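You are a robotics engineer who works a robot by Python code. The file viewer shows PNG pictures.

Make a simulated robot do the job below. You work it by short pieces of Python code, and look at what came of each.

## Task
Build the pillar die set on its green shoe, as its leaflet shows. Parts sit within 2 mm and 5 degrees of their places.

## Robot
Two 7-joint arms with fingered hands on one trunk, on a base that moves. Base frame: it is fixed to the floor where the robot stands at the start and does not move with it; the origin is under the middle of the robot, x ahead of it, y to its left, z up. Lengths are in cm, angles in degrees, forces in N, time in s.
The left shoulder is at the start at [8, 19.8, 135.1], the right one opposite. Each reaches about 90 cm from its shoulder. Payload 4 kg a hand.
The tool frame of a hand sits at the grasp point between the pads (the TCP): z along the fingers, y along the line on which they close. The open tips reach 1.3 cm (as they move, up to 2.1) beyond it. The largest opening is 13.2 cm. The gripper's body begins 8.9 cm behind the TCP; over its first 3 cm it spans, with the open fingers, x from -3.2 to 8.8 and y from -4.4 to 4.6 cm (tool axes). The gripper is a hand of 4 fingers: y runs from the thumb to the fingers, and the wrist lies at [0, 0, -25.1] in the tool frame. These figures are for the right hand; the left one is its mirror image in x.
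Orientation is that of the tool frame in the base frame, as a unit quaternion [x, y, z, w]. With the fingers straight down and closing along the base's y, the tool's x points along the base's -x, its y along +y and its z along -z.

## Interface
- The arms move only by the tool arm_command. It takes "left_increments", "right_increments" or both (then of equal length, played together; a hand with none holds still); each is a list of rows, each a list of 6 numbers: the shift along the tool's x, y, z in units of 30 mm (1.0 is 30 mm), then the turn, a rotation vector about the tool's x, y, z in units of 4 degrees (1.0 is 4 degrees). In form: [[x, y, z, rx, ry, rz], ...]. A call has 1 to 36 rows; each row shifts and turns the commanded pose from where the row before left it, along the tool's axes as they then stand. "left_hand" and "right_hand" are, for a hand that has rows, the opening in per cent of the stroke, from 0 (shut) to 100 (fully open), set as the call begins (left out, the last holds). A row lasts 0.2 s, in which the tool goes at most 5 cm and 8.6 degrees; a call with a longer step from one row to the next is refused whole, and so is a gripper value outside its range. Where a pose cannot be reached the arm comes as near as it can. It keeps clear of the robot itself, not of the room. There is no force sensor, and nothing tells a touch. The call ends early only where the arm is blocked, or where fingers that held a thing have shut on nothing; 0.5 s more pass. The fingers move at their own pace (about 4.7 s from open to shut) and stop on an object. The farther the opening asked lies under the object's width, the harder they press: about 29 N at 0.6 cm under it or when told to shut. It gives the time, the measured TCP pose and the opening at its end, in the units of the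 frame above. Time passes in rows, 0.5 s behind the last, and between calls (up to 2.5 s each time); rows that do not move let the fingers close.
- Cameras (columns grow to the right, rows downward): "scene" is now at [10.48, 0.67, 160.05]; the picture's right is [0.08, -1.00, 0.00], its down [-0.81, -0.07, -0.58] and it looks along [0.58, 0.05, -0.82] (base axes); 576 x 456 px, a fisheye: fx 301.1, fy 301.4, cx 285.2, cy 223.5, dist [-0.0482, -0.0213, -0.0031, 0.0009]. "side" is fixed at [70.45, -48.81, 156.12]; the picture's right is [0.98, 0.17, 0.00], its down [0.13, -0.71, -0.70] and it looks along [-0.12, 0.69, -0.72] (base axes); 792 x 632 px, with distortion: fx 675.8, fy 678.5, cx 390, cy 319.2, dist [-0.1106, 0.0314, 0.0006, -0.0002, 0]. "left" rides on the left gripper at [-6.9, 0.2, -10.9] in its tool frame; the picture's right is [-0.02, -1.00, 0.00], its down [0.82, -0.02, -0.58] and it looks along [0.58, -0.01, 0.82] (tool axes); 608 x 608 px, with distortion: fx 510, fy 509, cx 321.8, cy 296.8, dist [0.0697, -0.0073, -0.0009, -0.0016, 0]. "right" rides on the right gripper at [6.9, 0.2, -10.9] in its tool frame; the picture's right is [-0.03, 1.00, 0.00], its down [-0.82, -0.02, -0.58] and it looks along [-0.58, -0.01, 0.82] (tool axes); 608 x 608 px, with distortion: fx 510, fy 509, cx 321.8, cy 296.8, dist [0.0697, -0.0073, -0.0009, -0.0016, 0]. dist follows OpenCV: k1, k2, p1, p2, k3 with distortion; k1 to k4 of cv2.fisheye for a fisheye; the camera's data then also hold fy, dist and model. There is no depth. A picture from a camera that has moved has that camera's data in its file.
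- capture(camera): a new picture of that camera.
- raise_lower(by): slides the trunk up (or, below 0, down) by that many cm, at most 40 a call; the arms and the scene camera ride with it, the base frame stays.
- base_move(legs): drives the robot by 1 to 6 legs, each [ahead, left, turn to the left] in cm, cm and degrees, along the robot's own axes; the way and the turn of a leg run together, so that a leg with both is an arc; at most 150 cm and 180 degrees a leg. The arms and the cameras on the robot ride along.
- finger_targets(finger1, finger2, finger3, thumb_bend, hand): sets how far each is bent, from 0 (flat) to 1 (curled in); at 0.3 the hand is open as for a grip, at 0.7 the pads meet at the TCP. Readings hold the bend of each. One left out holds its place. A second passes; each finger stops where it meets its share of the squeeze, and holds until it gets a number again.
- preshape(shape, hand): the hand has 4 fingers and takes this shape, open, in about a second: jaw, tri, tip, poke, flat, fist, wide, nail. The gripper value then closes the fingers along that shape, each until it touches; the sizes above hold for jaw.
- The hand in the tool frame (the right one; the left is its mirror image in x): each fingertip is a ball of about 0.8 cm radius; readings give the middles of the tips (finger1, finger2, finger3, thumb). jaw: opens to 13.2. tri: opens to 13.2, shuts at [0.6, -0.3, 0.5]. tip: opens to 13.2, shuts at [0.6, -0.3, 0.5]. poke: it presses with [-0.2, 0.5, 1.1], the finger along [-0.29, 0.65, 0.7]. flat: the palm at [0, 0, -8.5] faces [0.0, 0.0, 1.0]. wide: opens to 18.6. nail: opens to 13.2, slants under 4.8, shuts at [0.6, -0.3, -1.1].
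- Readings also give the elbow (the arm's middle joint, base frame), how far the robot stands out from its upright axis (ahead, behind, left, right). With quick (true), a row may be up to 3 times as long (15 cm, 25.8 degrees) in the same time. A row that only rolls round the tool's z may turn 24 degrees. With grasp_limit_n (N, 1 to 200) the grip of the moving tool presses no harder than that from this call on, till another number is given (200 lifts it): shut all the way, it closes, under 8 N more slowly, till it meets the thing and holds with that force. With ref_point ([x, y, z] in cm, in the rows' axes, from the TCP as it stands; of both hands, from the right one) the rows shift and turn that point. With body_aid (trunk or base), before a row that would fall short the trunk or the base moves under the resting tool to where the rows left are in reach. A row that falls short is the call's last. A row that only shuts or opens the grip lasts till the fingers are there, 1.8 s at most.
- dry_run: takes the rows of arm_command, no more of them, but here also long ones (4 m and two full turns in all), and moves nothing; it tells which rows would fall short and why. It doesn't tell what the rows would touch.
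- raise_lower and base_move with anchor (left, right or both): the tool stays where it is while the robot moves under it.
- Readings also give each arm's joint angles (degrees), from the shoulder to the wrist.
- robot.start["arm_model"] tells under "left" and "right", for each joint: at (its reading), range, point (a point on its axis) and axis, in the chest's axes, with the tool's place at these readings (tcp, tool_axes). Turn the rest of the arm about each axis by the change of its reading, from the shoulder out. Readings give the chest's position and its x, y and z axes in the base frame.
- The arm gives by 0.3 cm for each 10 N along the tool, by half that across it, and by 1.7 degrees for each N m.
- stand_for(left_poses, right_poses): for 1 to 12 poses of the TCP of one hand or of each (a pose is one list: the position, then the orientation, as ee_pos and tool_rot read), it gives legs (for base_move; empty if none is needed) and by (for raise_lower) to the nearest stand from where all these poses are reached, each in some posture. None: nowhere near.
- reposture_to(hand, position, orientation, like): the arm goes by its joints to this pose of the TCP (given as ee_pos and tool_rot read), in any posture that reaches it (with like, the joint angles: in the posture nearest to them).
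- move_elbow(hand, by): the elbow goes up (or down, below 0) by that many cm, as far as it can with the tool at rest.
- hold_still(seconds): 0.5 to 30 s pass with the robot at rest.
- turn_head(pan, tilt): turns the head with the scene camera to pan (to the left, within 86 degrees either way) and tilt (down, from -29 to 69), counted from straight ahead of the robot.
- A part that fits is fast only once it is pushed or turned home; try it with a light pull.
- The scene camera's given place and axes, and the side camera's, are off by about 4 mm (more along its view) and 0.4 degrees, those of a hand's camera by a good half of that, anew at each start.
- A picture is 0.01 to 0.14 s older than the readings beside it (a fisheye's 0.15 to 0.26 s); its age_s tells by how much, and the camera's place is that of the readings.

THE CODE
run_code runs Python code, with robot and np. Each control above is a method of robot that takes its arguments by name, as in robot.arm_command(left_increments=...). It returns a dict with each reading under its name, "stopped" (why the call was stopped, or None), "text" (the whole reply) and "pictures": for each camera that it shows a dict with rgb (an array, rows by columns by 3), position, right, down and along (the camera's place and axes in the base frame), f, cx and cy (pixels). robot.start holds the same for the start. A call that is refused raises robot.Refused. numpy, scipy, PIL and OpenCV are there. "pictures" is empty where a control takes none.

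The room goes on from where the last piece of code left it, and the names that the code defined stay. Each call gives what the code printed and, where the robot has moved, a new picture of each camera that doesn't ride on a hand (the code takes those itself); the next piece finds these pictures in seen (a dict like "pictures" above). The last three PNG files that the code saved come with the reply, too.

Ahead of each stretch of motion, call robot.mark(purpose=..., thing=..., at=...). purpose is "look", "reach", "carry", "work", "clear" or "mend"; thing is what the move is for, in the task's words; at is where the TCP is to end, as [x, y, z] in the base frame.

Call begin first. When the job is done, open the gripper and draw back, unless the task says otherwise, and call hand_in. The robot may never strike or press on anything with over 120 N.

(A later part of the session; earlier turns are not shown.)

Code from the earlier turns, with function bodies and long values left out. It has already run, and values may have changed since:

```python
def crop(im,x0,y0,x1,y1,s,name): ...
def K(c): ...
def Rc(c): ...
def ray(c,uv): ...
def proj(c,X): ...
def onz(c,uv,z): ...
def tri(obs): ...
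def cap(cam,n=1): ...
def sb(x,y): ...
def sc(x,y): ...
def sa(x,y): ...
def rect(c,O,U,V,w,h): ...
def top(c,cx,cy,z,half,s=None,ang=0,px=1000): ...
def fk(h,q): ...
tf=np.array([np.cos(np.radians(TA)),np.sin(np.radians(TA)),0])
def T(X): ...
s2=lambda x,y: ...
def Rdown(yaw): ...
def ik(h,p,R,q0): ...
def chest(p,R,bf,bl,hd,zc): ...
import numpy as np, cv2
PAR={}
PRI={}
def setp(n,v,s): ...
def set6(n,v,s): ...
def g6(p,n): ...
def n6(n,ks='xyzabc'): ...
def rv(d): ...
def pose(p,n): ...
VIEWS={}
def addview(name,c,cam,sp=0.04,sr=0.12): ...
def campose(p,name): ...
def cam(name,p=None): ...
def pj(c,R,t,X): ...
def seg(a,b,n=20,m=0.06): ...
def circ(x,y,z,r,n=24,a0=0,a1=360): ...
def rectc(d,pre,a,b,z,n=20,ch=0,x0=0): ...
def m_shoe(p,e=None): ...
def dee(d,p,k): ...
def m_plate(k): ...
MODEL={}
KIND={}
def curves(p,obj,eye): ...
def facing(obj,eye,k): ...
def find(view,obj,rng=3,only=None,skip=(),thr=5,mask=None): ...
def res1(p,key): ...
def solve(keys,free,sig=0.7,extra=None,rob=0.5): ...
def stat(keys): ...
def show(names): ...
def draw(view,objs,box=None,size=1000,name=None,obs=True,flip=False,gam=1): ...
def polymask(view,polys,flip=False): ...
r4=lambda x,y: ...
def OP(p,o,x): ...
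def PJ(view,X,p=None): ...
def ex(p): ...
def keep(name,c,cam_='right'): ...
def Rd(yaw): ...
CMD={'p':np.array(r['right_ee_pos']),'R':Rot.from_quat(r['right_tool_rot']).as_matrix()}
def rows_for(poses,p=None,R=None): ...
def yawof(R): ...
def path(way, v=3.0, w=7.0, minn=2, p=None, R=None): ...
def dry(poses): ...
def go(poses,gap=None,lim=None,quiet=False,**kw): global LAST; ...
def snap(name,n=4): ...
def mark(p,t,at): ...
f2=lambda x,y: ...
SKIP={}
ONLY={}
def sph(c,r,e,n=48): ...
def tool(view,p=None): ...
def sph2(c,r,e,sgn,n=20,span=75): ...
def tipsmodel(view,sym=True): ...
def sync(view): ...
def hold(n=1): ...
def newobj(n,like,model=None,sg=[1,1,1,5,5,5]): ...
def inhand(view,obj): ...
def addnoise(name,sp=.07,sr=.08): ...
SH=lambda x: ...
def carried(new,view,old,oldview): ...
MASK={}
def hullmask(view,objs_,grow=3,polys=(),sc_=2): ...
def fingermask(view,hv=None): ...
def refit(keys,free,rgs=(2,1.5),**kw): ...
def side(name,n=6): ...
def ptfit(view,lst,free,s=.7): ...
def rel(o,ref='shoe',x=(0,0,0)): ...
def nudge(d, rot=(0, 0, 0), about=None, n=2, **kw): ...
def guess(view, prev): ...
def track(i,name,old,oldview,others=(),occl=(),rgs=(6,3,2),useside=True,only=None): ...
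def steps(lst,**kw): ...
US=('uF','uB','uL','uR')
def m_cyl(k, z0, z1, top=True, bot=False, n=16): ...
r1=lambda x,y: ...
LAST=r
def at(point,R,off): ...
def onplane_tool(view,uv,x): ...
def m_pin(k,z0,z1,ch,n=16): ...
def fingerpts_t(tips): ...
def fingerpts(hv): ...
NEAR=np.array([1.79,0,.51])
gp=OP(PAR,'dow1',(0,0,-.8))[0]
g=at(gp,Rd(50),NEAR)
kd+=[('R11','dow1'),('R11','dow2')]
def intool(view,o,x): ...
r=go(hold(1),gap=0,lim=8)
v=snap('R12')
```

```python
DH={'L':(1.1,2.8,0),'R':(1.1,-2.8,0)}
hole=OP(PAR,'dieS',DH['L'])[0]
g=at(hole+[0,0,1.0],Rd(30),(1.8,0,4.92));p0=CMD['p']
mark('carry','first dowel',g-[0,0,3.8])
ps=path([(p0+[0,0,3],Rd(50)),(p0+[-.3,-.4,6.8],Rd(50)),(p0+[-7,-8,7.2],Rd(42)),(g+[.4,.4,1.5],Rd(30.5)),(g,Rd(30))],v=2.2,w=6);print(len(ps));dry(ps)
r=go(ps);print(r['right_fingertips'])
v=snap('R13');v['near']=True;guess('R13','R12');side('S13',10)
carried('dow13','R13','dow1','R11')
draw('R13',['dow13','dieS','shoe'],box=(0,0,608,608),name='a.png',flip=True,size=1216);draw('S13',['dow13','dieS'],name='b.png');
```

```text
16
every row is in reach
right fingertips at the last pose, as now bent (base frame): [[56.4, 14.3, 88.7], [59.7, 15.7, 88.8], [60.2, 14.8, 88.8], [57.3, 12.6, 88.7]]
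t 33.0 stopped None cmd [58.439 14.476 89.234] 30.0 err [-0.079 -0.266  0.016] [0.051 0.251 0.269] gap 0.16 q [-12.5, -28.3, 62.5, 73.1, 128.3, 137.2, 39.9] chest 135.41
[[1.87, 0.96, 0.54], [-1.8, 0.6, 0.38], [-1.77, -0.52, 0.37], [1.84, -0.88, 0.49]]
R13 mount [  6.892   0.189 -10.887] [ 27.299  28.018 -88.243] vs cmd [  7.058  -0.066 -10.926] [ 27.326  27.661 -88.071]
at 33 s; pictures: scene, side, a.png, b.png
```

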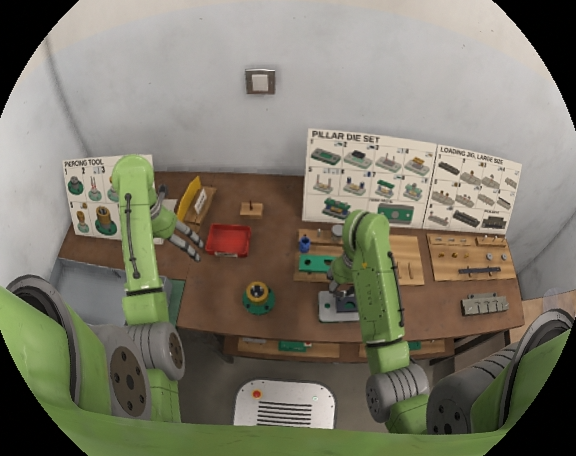

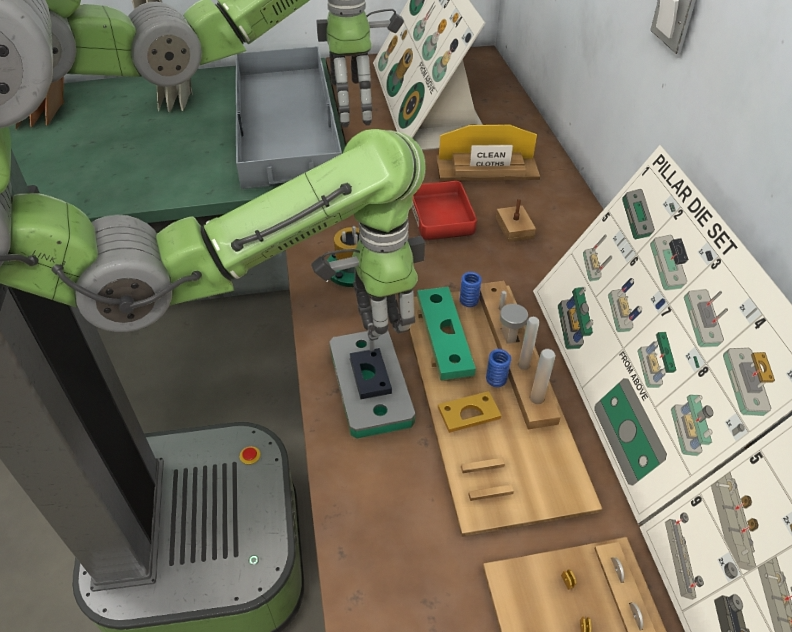

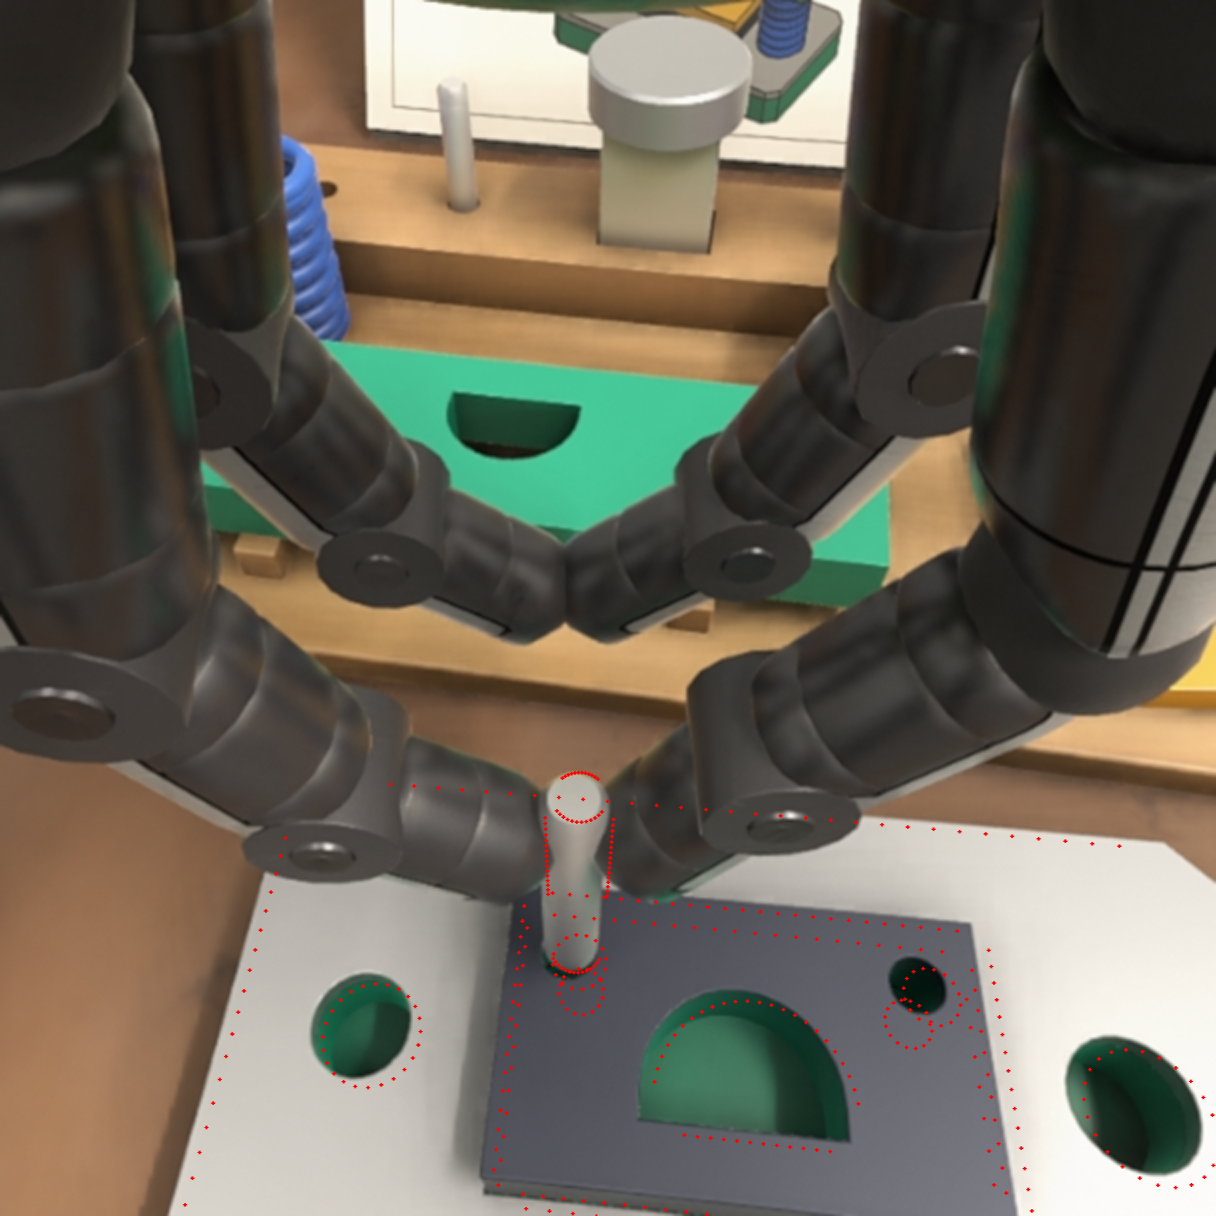

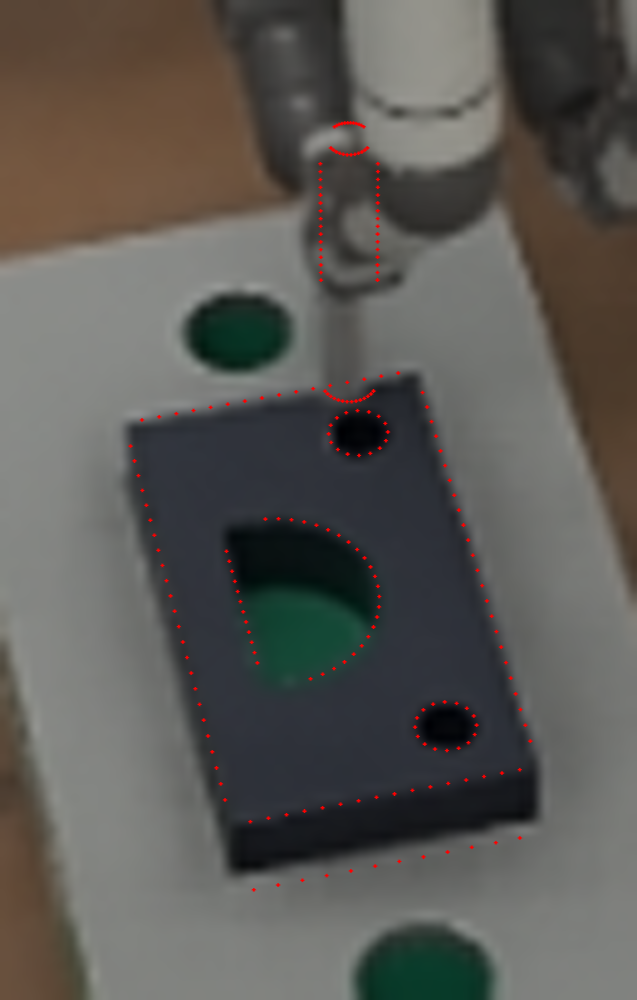

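```python
ptfit('R13',[('shoe',(0,6.2,0),f2(361,1026)),('dieS',DH['R'],f2(917,985)),('shoe',(0,-6.2,0),f2(1134,1105))],n6('vR13'))
def fitbase(R_,held,others=('dieS',),rgs=(3,2)):
    fm=fingermask(R_);ks=[];st=('shoe',)+tuple(others)
    for i,b in enumerate(st):
        MASK[R_,b]=hullmask(R_,list(held)+list(st[i+1:]),grow=4)|fm
        if b in KIND:
            ks.append((R_,b))
            if b!='shoe': SKIP[R_,b]=US
    refit(ks,n6('v'+R_),rgs=rgs);return ks
carried('dow13','R13','dow1','R11');MODEL['dow13']=m_pin('w',2.9,4.8,.15)
ks=fitbase('R13',['dow13'])
carried('dow13','R13','dow1','R11');MODEL['dow13']=m_pin('w',2.9,4.8,.15)
PRI['dow13.z']=(PAR['dow13.z'],.05)
SKIP['S13','dow13']=('tf','tn')
refit(ks+[('R13','dow13'),('S13','dow13')],n6('vR13')+n6('dow13','xyzab')+['w.L'],rgs=(2.5,1.5));show(n6('vR13')+n6('dow13','xyzab')+['w.L'])
def pinrel(o,L,tgt):
    Rs,_=pose(PAR,'shoe');a,b=OP(PAR,o,[(0,0,0),(0,0,-L)]);ax=(a-b)/L@Rs
    return (b-tgt)@Rs,np.degrees(np.cross(ax,[0,0,1]))
print(pinrel('dow13',PAR['w.L'],hole),intool('R13','dow13',[(0,0,0),(0,0,-5.2)]),tool('R13')[1]-CMD['p'])
draw('R13',['dow13','dieS'],box=(260,100,380,240),name='a.png',flip=True,size=900);draw('S13',['dow13'],name='b.png',size=700,gam=.7);
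```

```text
R13/shoe:72,0.33 R13/dieS:105,0.21
R13/shoe:72,0.29 R13/dieS:105,0.21 R13/dow13:70,0.23 S13/dow13:44,0.60
vR13.x=0.040(0.020) vR13.y=-0.016(0.021) vR13.z=-0.007(0.012) vR13.a=0.008(0.070) vR13.b=-0.003(0.060) vR13.c=0.005(0.044) dow13.x=56.745(0.020) dow13.y=13.387(0.016) dow13.z=89.536(0.044) dow13.a=0.105(0.205) dow13.b=0.867(0.293) w.L=5.164(0.069)
(array([-0.267, -0.078,  1.059]), array([-0.446, -0.751,  0.   ])) [[ 1.788  0.042 -0.334]
 [ 1.826  0.081  4.865]] [-0.131 -0.224 -0.041]
at 33 s; pictures: a.png, b.png
```

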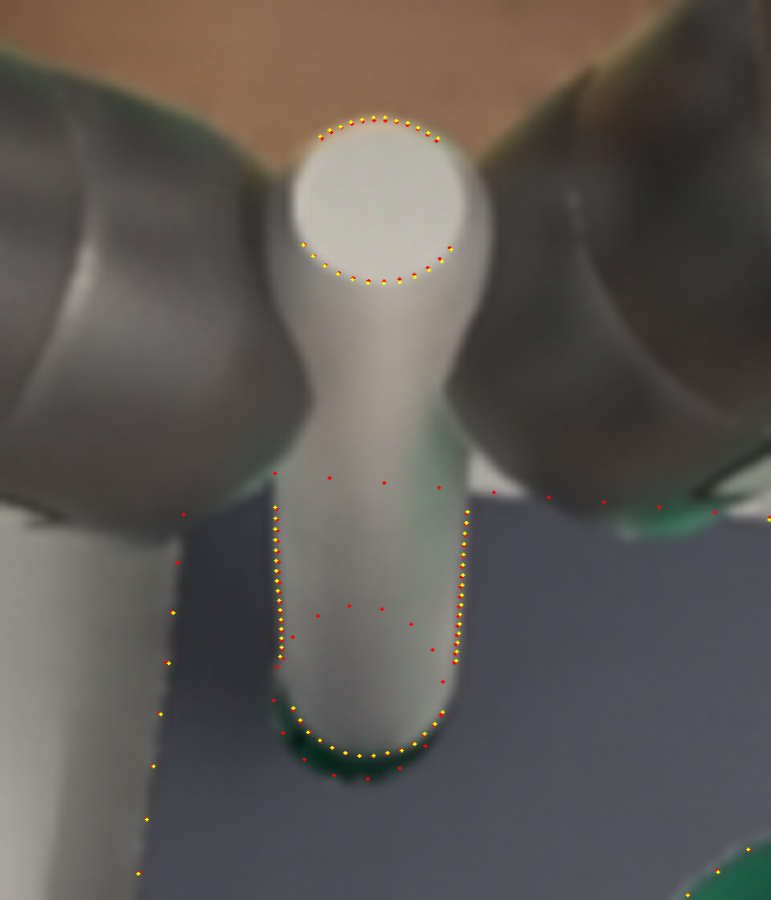

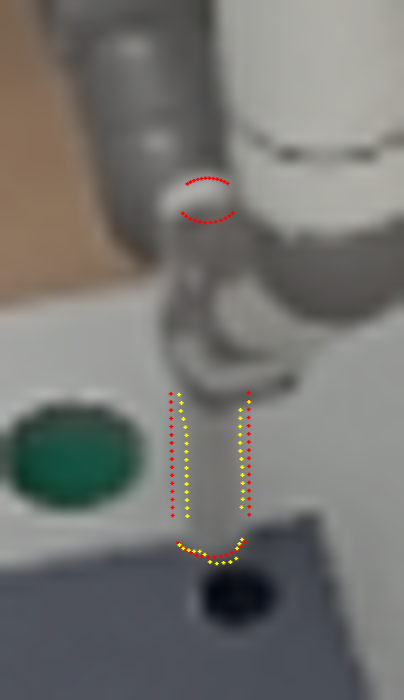

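```python
def trackpin(i,name,old,oldview,others=('dieS',),useside=('bn',),rgs=(6,3,2),skip=()):
    R_,S_,o='R%d'%i,'S%d'%i,name+str(i)
    v=snap(R_);v['near']=True;side(S_,10);guess(R_,oldview)
    carried(o,R_,old,oldview);ks=fitbase(R_,[o],others,rgs);carried(o,R_,old,oldview)
    PRI[o+'.z']=(PAR[o+'.z'],.02);ONLY[S_,o]=useside;SKIP[R_,o]=skip
    refit(ks+[(R_,o)]+([(S_,o)] if useside else []),n6('v'+R_)+n6(o,'xyzab'),rgs=(2.5,1.5))
    print('tool vs cmd',tool(R_)[1]-CMD['p'])
sync('R13')
nudge((.25,.06,-.85),rot=(-.4,-.6,0),about=OP(PAR,'dow13',(0,0,-5.2))[0],n=3)
trackpin(14,'dow','dow13','R13')
print(pinrel('dow14',PAR['w.L'],hole),intool('R14','dow14',[(0,0,0),(0,0,-5.2)]))
draw('R14',['dow14','dieS'],box=(260,100,380,240),name='a.png',flip=True,size=900);draw('S14',['dow14','dieS'],box=(355,320,395,365),name='b.png',size=700,gam=.7);
```

```text
t 34.2 stopped None cmd [58.452 14.419 88.362] 30.31 err [-0.082 -0.009  0.088] [ 0.097 -0.192 -0.039] gap 0.16 q [-13.0, -27.5, 60.2, 73.9, 129.5, 134.5, 42.2] chest 135.41
R14 mount [  6.785   0.146 -10.91 ] [ 27.371  28.1   -88.315] vs cmd [  6.901   0.187 -10.974] [ 27.523  28.287 -88.312]
R14/shoe:67,0.41 R14/dieS:103,0.21
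R14/shoe:67,0.43 R14/dieS:103,0.21 R14/dow14:70,0.21 S14/dow14:14,0.32
tool vs cmd [ 0.059 -0.005  0.004]
(array([ 0.045, -0.052,  0.223]), array([ 0.047,  0.078, -0.   ])) [[ 1.796  0.043 -0.352]
 [ 1.835  0.081  4.848]]
at 34 s; pictures: scene, side, a.png, b.png
```

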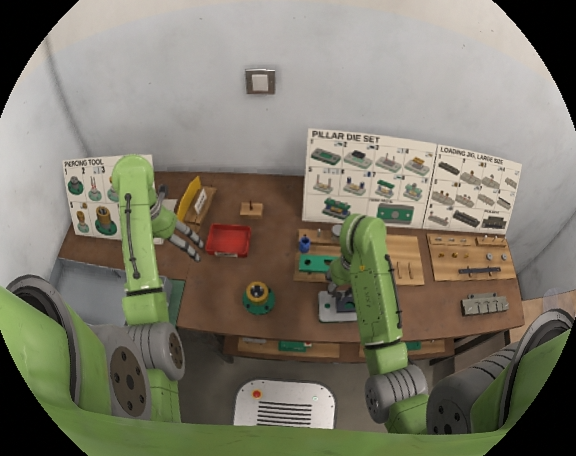

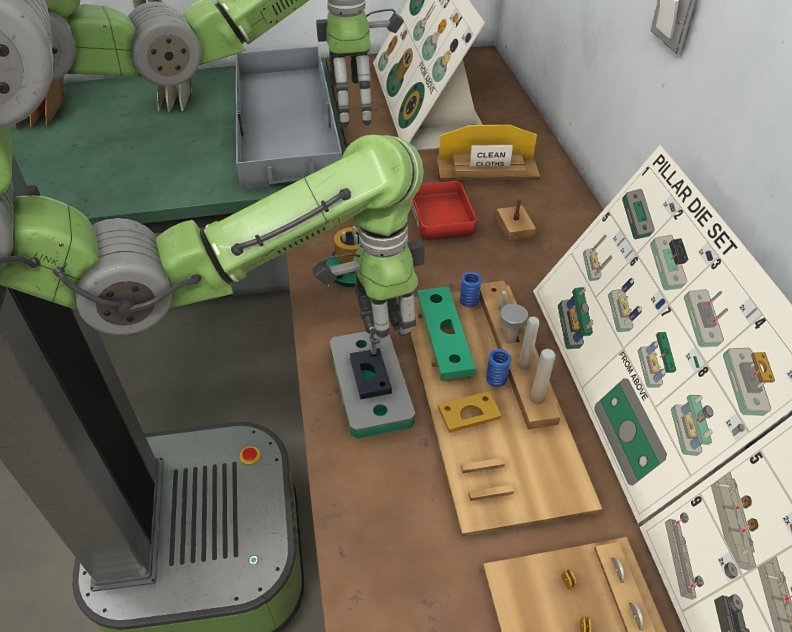

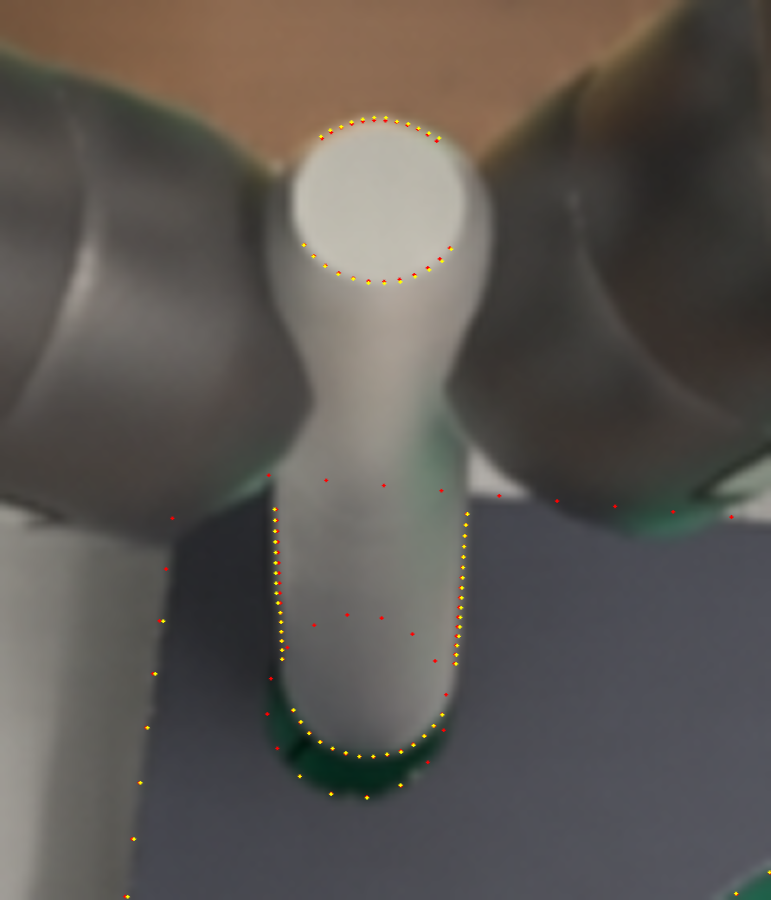

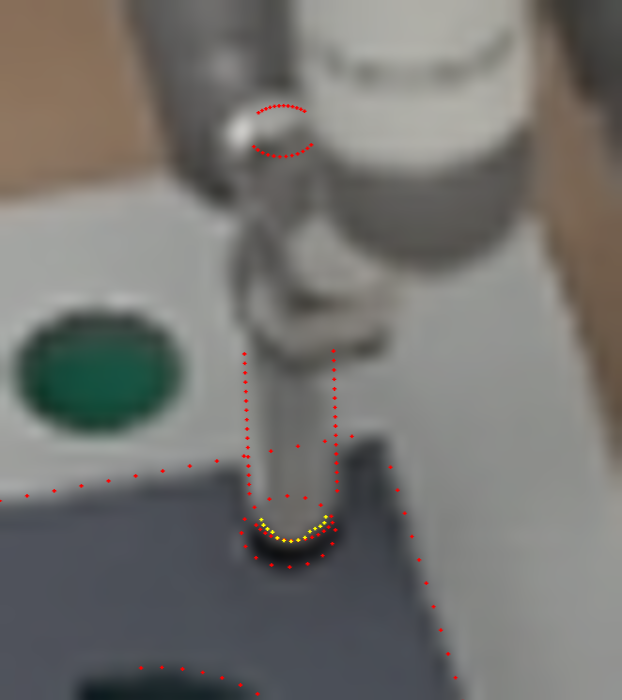

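```python
steps([(-.05,.035,-.1),(0,0,-.2),(0,0,-.3)]+[(0,0,-.4)]*6)
MODEL['dow14']=m_pin('w',.15,.3,.15)
trackpin(15,'dow','dow14','R14',useside=None,skip=('bn','s1','s2'))
print(pinrel('dow15',5.2,hole),intool('R15','dow15',[(0,0,0),(0,0,-5.2)]),LAST['right_fingertips'])
draw('R15',['dow15','dieS'],box=(200,60,440,300),name='a.png',flip=True,size=1000);
```

```text
t 36.3 stopped None cmd [58.393 14.431 85.362] 30.31 err [ 0.117  0.089 -0.062] [ 0.097 -0.192 -0.039] gap 0.15 q [-13.0, -25.5, 54.3, 74.1, 133.7, 128.2, 46.4] chest 135.41
R15 mount [  7.062   0.146 -10.972] [ 27.377  28.088 -88.325] vs cmd [  6.957   0.172 -10.884] [ 27.529  28.276 -88.323]
R15/shoe:57,0.33 R15/dieS:104,0.19
R15/shoe:57,0.32 R15/dieS:104,0.18 R15/dow15:24,0.04
tool vs cmd [ 0.065 -0.007  0.022]
(array([ 0.051, -0.135, -2.795]), array([ 1.23 ,  0.715, -0.   ])) [[ 1.802  0.036 -0.352]
 [ 1.799 -0.037  4.848]] [[1.87, 0.96, 0.54], [-1.8, 0.6, 0.38], [-1.77, -0.52, 0.37], [1.84, -0.88, 0.49]]
at 36 s; pictures: scene, side, a.png
```

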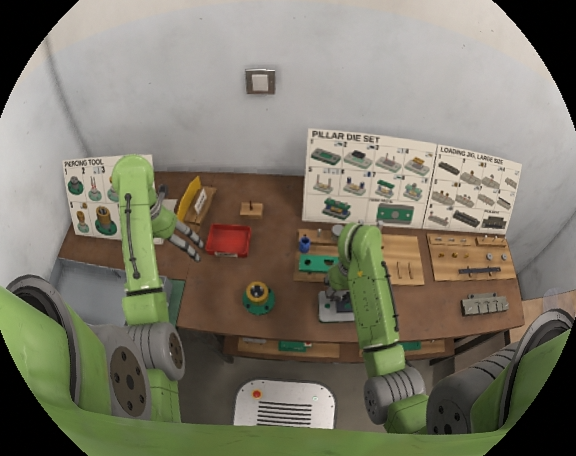

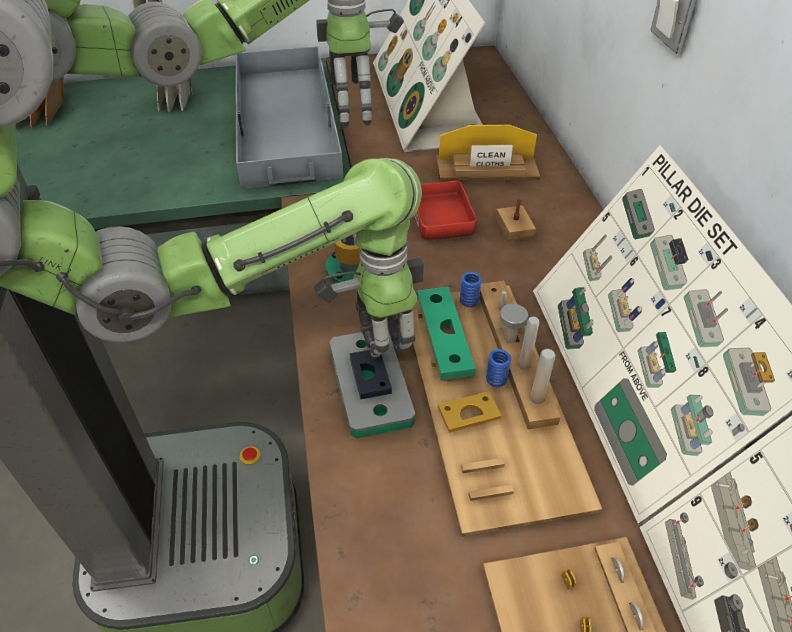

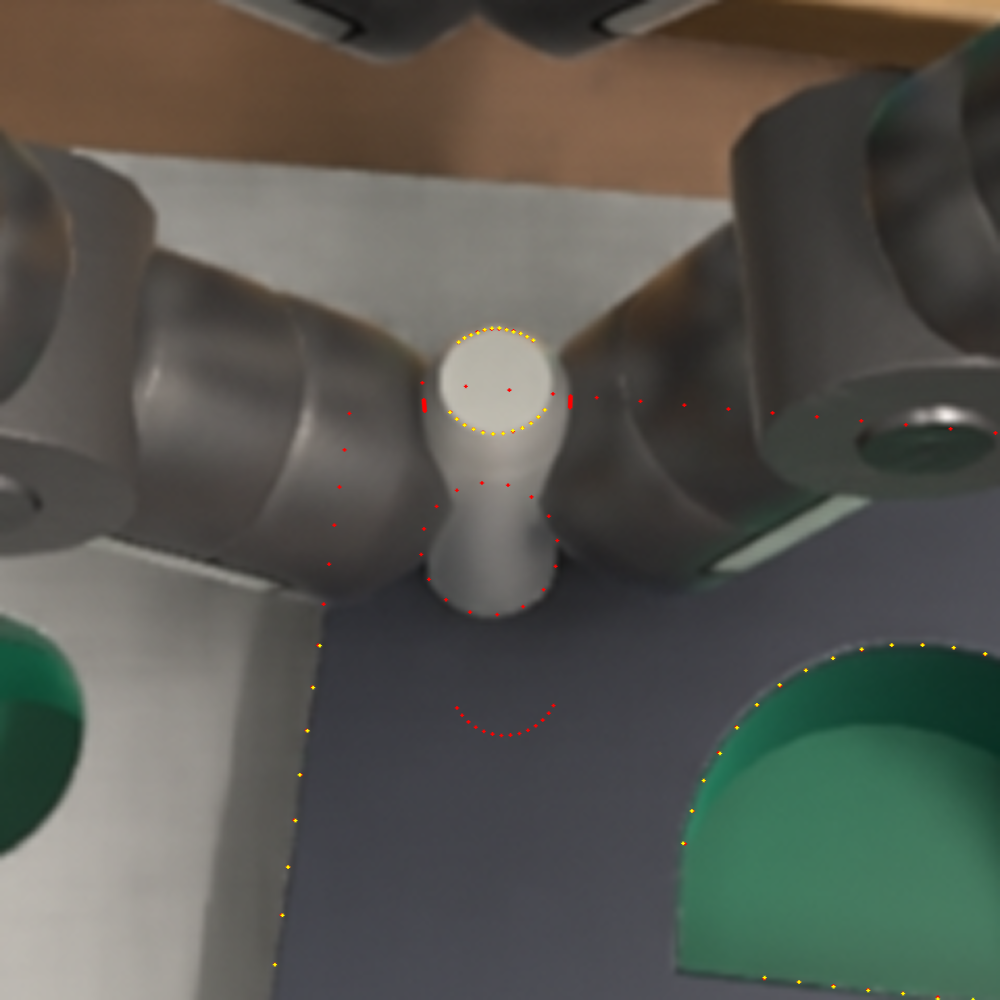

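```python
mark('work','first dowel',CMD['p']-[0,0,.45])
steps([(0,0,-.25),(0,0,-.2)])
trackpin(16,'dow','dow15','R15',useside=None,skip=('bn','s1','s2'),rgs=(8,4,2))
print(pinrel('dow16',5.2,hole),intool('R16','dow16',[(0,0,0)]),LAST['right_fingertips'])
draw('R16',['dow16','dieS'],box=(200,60,440,300),name='a.png',flip=True,size=1000);
```

```text
t 37.0 stopped None cmd [58.393 14.431 84.912] 30.31 err [0.147 0.119 0.278] [-0.014 -0.222 -0.039] gap 0.16 q [-13.0, -24.9, 53.7, 73.8, 134.2, 127.5, 46.9] chest 135.36
R16 mount [  6.964   0.007 -10.897] [ 27.562  28.029 -88.312] vs cmd [  6.81    0.062 -11.152] [ 27.605  28.276 -88.28 ]
R16/shoe:59,0.43 R16/dieS:100,0.28
R16/shoe:59,0.42 R16/dieS:100,0.28 R16/dow16:24,0.05
tool vs cmd [0.199 0.047 0.2  ]
(array([ 0.178, -0.157, -3.069]), array([ 1.365,  0.024, -0.   ])) [[ 1.759  0.026 -0.35 ]] [[1.87, 0.96, 0.54], [-1.8, 0.6, 0.38], [-1.77, -0.52, 0.37], [1.84, -0.88, 0.49]]
at 37 s; pictures: scene, side, a.png
```

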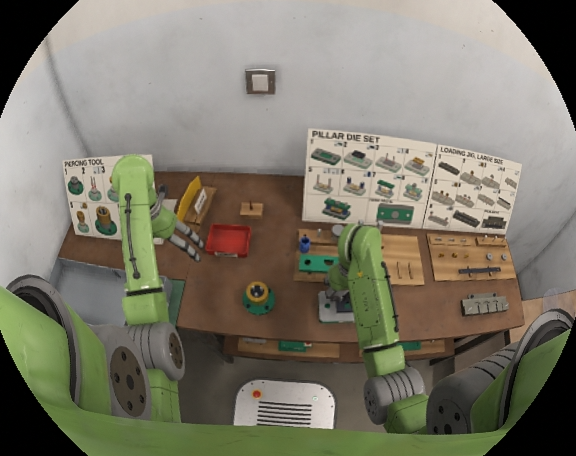

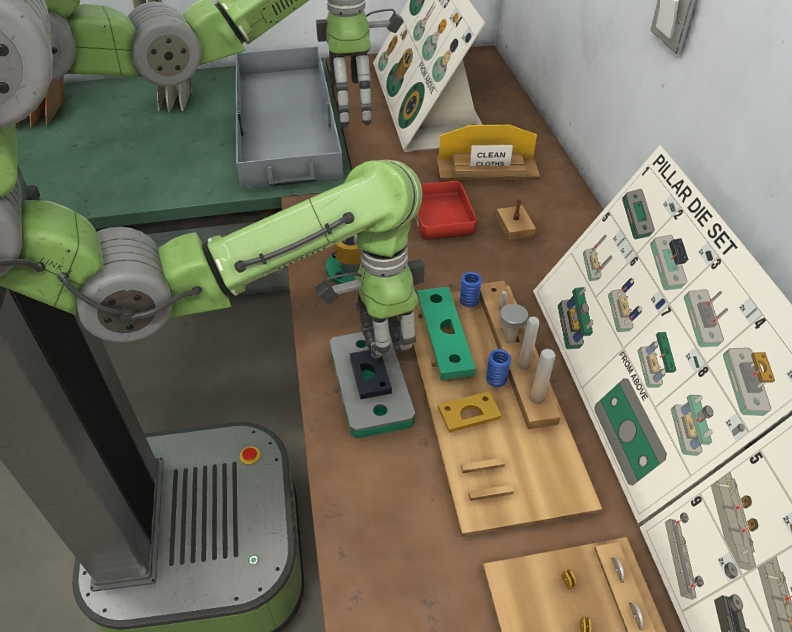

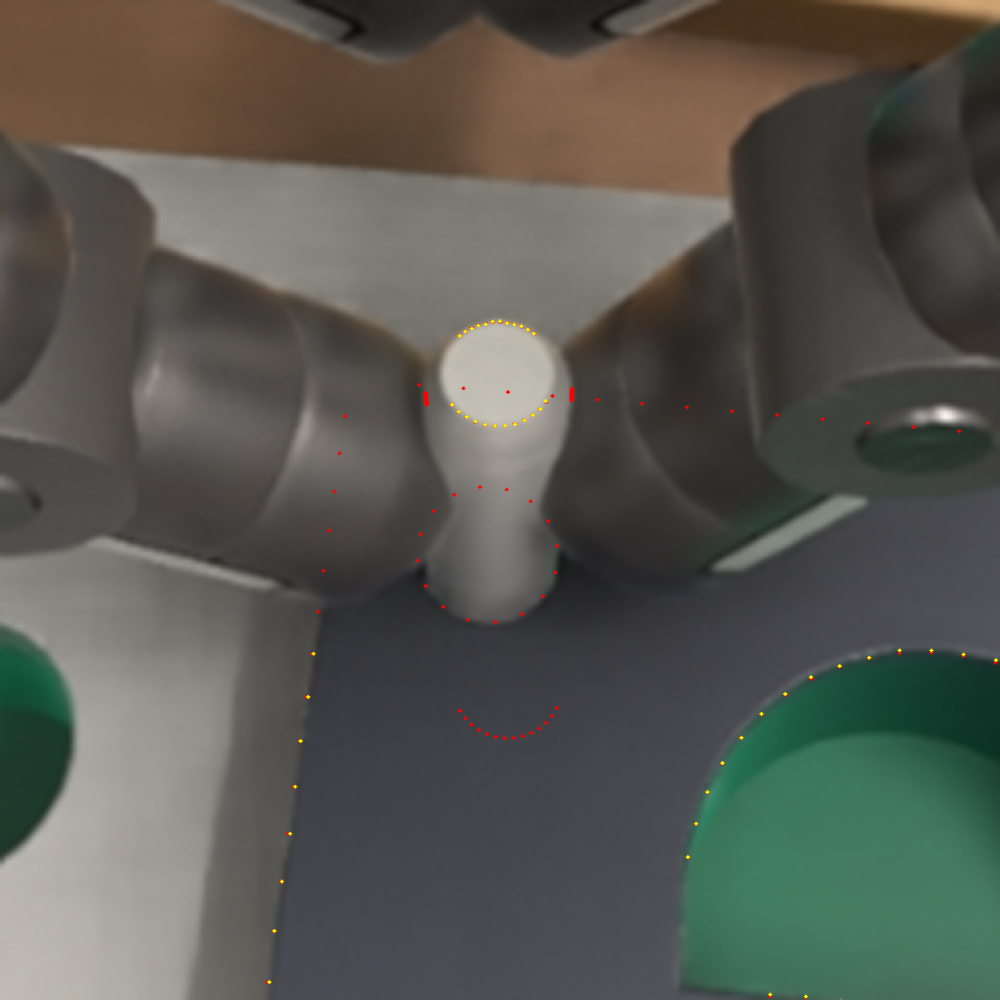

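```python
mark('clear','first dowel',CMD['p']+[0,0,3])
steps([(0,0,.12),(0,0,.05),(0,0,0)],gap=2.0)
v=snap('R17');v['near']=True;guess('R17','R16');side('S17',8)
newobj('dowL',[*(hole+[0,0,2.15]),0,0,0],'dow1',sg=[.1,.1,.2,1,1,1]);MODEL['dowL']=m_pin('w',.3,1.9,.15)
ks=fitbase('R17',['dowL'],rgs=(8,4,2));SKIP['R17','dowL']=('bn',)
refit(ks+[('R17','dowL')],n6('vR17')+n6('dowL','xyzab'),rgs=(3,1.5));print(rel('dowL'),tool('R17')[1]-CMD['p'])
draw('R17',['dowL','dieS','shoe'],box=(0,0,608,400),name='a.png',flip=True,size=1216);
def tips_for(gap): h=gap/2+.82;return np.array([[1.8,h,.5],[-1.8,h,.5],[-1.8,-h,.5],[1.8,-h,.5]])
RAD={'dow2':.4,'sprL':1.55,'sprR':1.55,'punch':2.0,'pilA':.75,'pilB':.9}
def clear(p,R,gaps,names):
    F=np.vstack([fingerpts_t(tips_for(g_)) for g_ in gaps]);X=F[:,:3]@R.T+p;out={}
    for n in names:
        c=g6(PAR,n)[:3];dr=np.hypot(*(X[:,:2]-c[:2]).T)-RAD[n];dz=X[:,2]-c[2]
        out[n]=round(float((np.where((dr>0)&(dz>0),np.hypot(dr,dz),np.maximum(dr,dz))-F[:,3]).min()),2)
    out['leaf']=round(float((((86.6-X@tf)*.866+(X[:,2]-80)*.5)-F[:,3]).min()),2)
    return out
for y in range(-90,130,10):
    print(y,clear(at(OP(PAR,'dow2',(0,0,-.8))[0],Rd(y),NEAR),Rd(y),(2,0),['sprL','punch','pilA']))
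```

```text
t 38.5 stopped None cmd [58.393 14.431 85.082] 30.31 err [ 0.157  0.029 -0.032] [ 0.097 -0.192 -0.039] gap 1.87 q [-13.1, -25.2, 53.7, 74.0, 134.2, 127.5, 46.9] chest 135.35
R17 mount [  6.889   0.149 -10.811] [ 27.317  28.151 -88.188] vs cmd [  6.778   0.103 -10.752] [ 27.468  28.339 -88.185]
R17/shoe:55,0.38 R17/dieS:107,0.17
R17/shoe:54,0.29 R17/dieS:106,0.17 R17/dowL:56,0.11
(array([1.105, 2.838, 3.432]), array([ -0.25 ,   0.477, -23.796])) [ 0.064  0.018 -0.004]
-90 {'sprL': 1.38, 'punch': -1.12, 'pilA': 5.44, 'leaf': 6.49}
-80 {'sprL': 1.67, 'punch': -0.87, 'pilA': 6.1, 'leaf': 6.36}
-70 {'sprL': 2.02, 'punch': -0.78, 'pilA': 6.4, 'leaf': 6.31}
-60 {'sprL': 2.4, 'punch': -1.01, 'pilA': 6.02, 'leaf': 5.81}
-50 {'sprL': 2.78, 'punch': -1.36, 'pilA': 5.37, 'leaf': 5.42}
-40 {'sprL': 3.11, 'punch': -1.72, 'pilA': 4.71, 'leaf': 5.14}
-30 {'sprL': 3.31, 'punch': -1.61, 'pilA': 4.24, 'leaf': 4.98}
-20 {'sprL': 3.3, 'punch': -1.29, 'pilA': 4.07, 'leaf': 4.95}
-10 {'sprL': 3.09, 'punch': -0.95, 'pilA': 4.23, 'leaf': 4.88}
0 {'sprL': 2.74, 'punch': -0.16, 'pilA': 4.7, 'leaf': 4.9}
10 {'sprL': 2.3, 'punch': -0.07, 'pilA': 5.4, 'leaf': 5.03}
20 {'sprL': 1.84, 'punch': -0.1, 'pilA': 5.35, 'leaf': 5.24}
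30 {'sprL': 1.38, 'punch': 0.02, 'pilA': 5.47, 'leaf': 5.02}
40 {'sprL': 0.99, 'punch': 0.27, 'pilA': 5.78, 'leaf': 4.9}
50 {'sprL': 0.71, 'punch': 0.64, 'pilA': 6.27, 'leaf': 4.88}
60 {'sprL': 0.58, 'punch': 1.08, 'pilA': 6.87, 'leaf': 4.95}
70 {'sprL': 0.59, 'punch': 1.55, 'pilA': 7.57, 'leaf': 4.99}
80 {'sprL': 0.73, 'punch': 2.02, 'pilA': 8.31, 'leaf': 5.15}
90 {'sprL': 0.36, 'punch': 2.38, 'pilA': 9.02, 'leaf': 5.44}
100 {'sprL': -0.22, 'punch': 2.7, 'pilA': 9.63, 'leaf': 5.84}
110 {'sprL': -0.66, 'punch': 2.76, 'pilA': 9.97, 'leaf': 6.34}
120 {'sprL': -0.9, 'punch': 2.57, 'pilA': 9.56, 'leaf': 6.81}
at 39 s; pictures: scene, side, a.png
```

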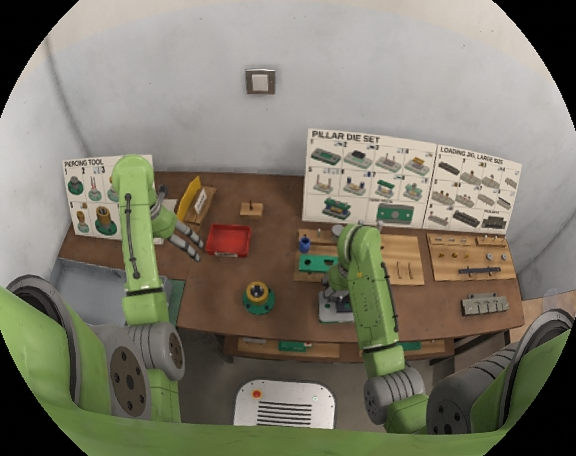

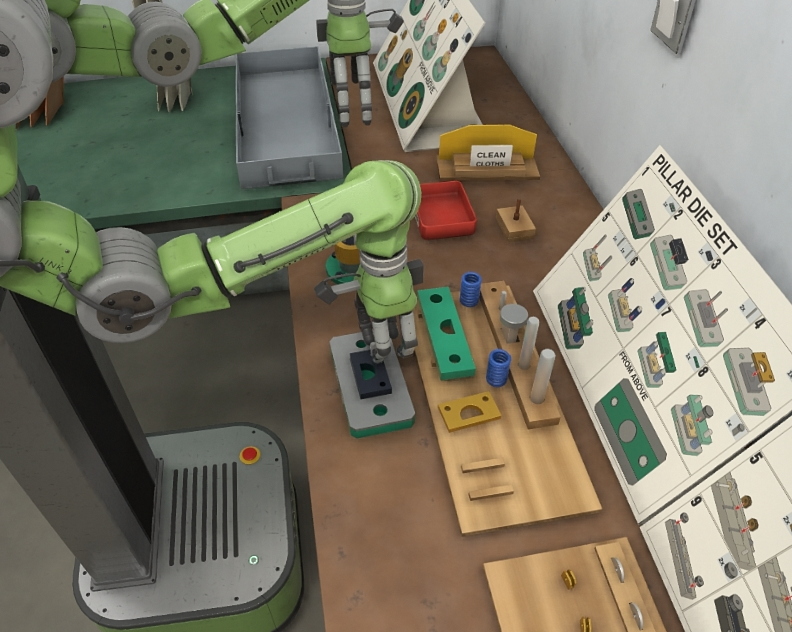

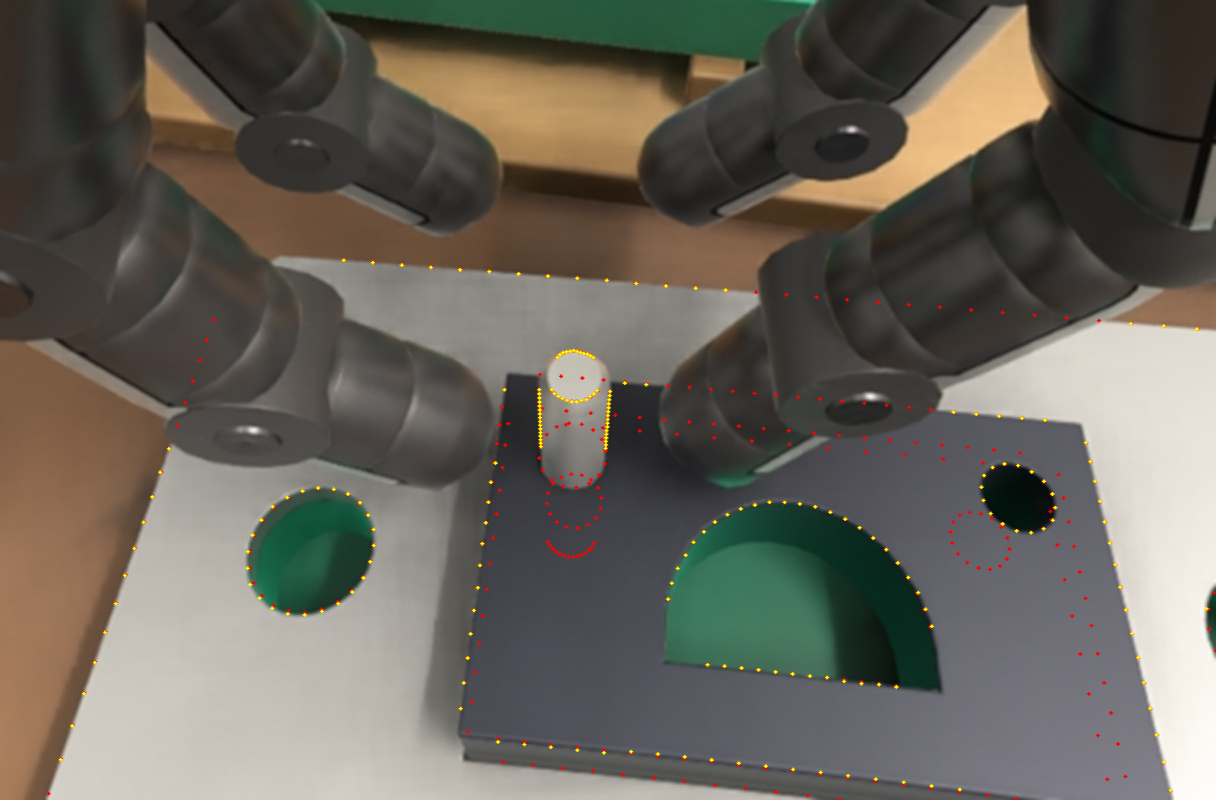

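```python
sync('R17');p0=CMD['p']
g=at(OP(PAR,'dow2',(0,0,-.8))[0],Rd(52),NEAR);mark('reach','second dowel',g)
ps=path([(p0+[0,0,2.6],CMD['R']),(p0+[3,2.5,5],Rd(35)),(g+[-2.5,-1.8,5],Rd(50)),(g+[0,0,3.2],Rd(52)),(g+[0,0,2.1],Rd(52))],v=2.6);print(len(ps));dry(ps)
print([min(clear(p,R,(2,),['sprL','punch','pilA','dow2']).values()) for p,R in ps])
r=go(ps)
v=snap('R18');v['near']=True;guess('R18','R17');side('S18',8)
draw('R18',['dow2','sprL','punch'],box=(0,0,608,608),name='a.png',flip=True,size=1216);
ONLY['S18','dowL']=('tf','s1','s2');draw('S18',['dowL','dieS'],box=(355,320,395,365),name='b.png',size=700);
```

```text
12
every row is in reach
right fingertips at the last pose, as now bent (base frame): [[73.2, 27.7, 87.5], [75.5, 30.5, 87.5], [78.1, 28.4, 87.5], [76.0, 25.5, 87.4]]
[12.94, 13.21, 11.85, 9.59, 7.32, 5.19, 3.59, 2.97, 2.76, 2.16, 1.63, 1.06]
t 41.4 stopped None cmd [75.55  28.04  88.015] 52.0 err [ 0.29  -0.11  -0.045] [-0.156 -0.203 -0.305] gap 1.9 q [-15.1, 35.9, 23.4, 31.7, 144.0, 110.6, 37.0] chest 135.38
R18 mount [  6.799   0.187 -10.871] [ 27.407  28.015 -88.142] vs cmd [  6.707  -0.024 -10.825] [ 27.156  28.302 -88.355]
at 41 s; pictures: scene, side, a.png, b.png
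```

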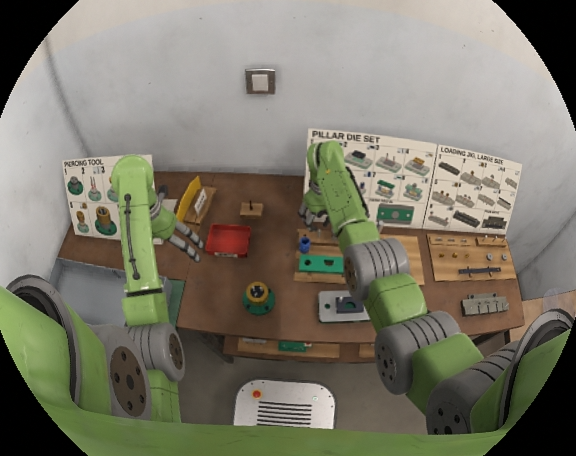

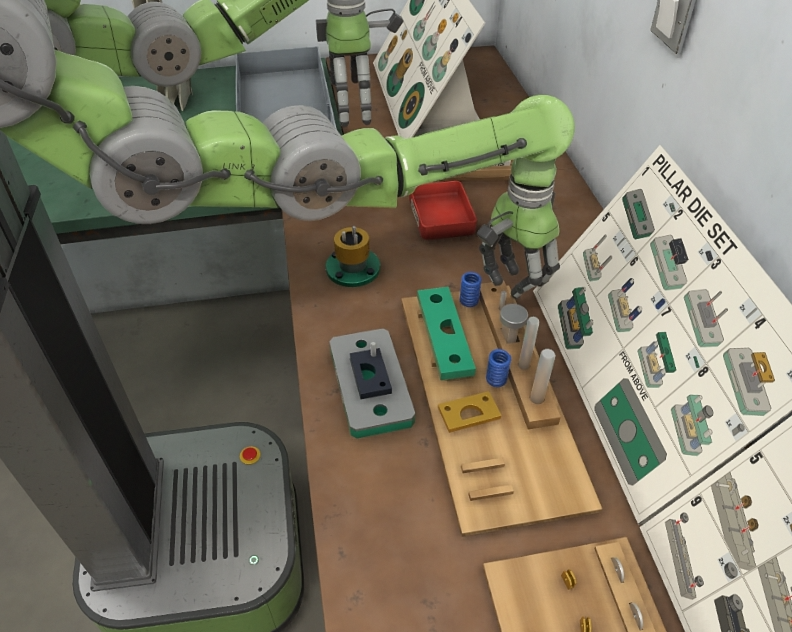

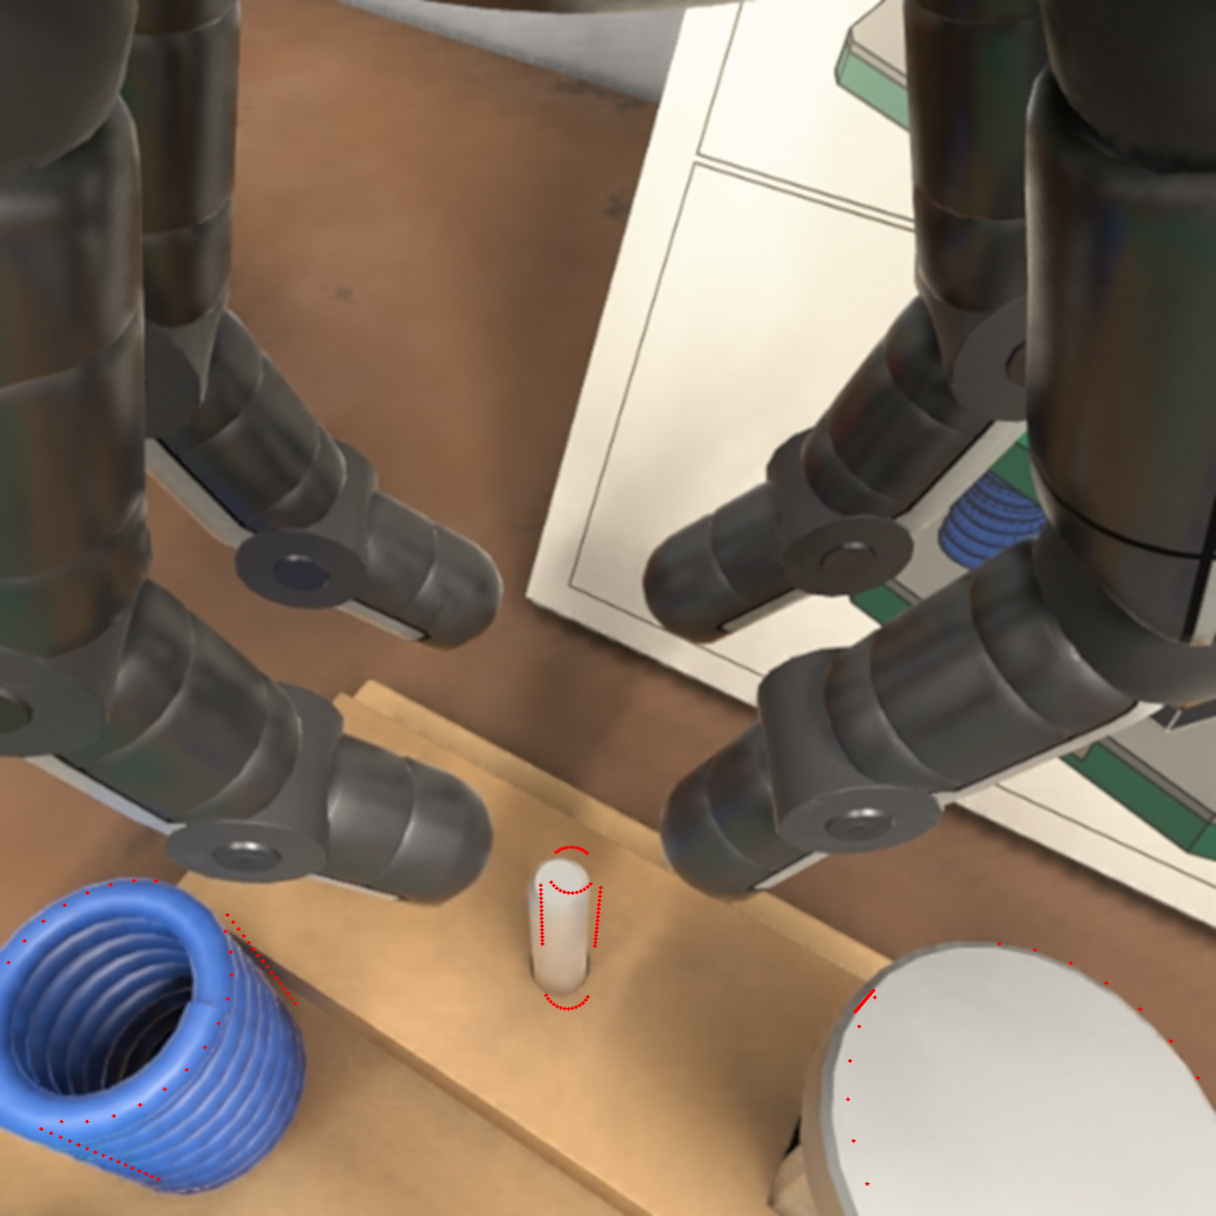

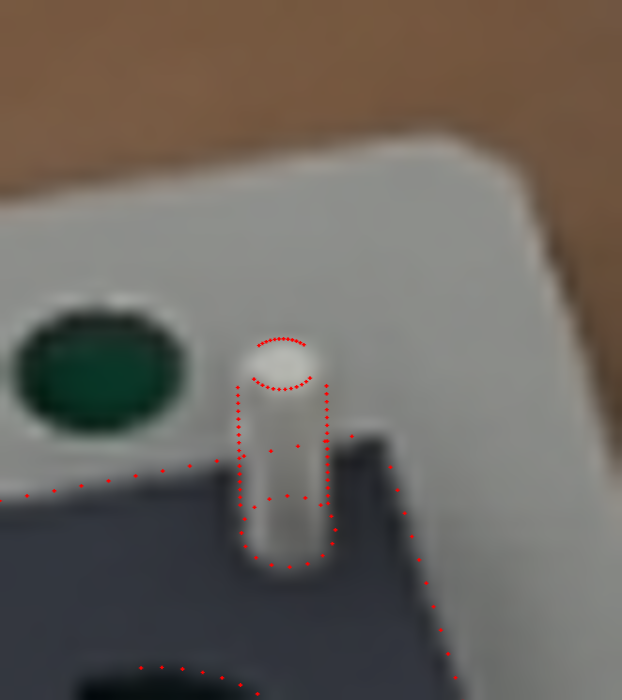

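```python
ptfit('R18',[('dow2',(0,0,0),f2(561,882))],n6('vR18'));SKIP['R18','dow2']=('bn','tn')
refit([('R18','dow2')],n6('vR18'));show(n6('vR18'));print(tool('R18')[1]-CMD['p'],intool('R18','dow2',[(0,0,-.8)]))
sync('R18')
r=go(path([(g,Rd(52))],v=1.5))
v=snap('R19');v['near']=True;guess('R19','R18');SKIP['R19','dow2']=('bn','tn')
refit([('R19','dow2')],n6('vR19'),rgs=(4,2));show(n6('vR19'));print(tool('R19')[1]-CMD['p'],intool('R19','dow2',[(0,0,-.8)]))
draw('R19',['dow2','sprL','punch'],box=(0,0,608,400),name='a.png',flip=True,size=1216);
```

```text
R18/dow2:44,0.18
vR18.x=0.021(0.020) vR18.y=0.010(0.023) vR18.z=-0.010(0.060) vR18.a=0.002(0.077) vR18.b=-0.028(0.075) vR18.c=-0.017(0.079)
[ 0.3    0.011 -0.092] [[1.984 0.235 2.518]]
t 42.4 stopped None cmd [75.55  28.04  85.915] 52.0 err [-0.18   0.1    0.005] [ 0.156  0.203 -0.202] gap 1.9 q [-15.1, 36.1, 20.6, 31.7, 146.2, 107.1, 38.9] chest 135.38
R19 mount [  6.98    0.041 -10.95 ] [ 27.566  28.213 -88.361] vs cmd [  7.012   0.22  -10.955] [ 27.725  28.081 -88.635]
R19/dow2:44,0.19
vR19.x=0.024(0.018) vR19.y=0.010(0.019) vR19.z=0.009(0.056) vR19.a=0.006(0.078) vR19.b=-0.031(0.075) vR19.c=-0.019(0.079)
[-0.121  0.018  0.046] [[ 1.731 -0.119  0.55 ]]
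at 42 s; pictures: scene, side, a.png
```

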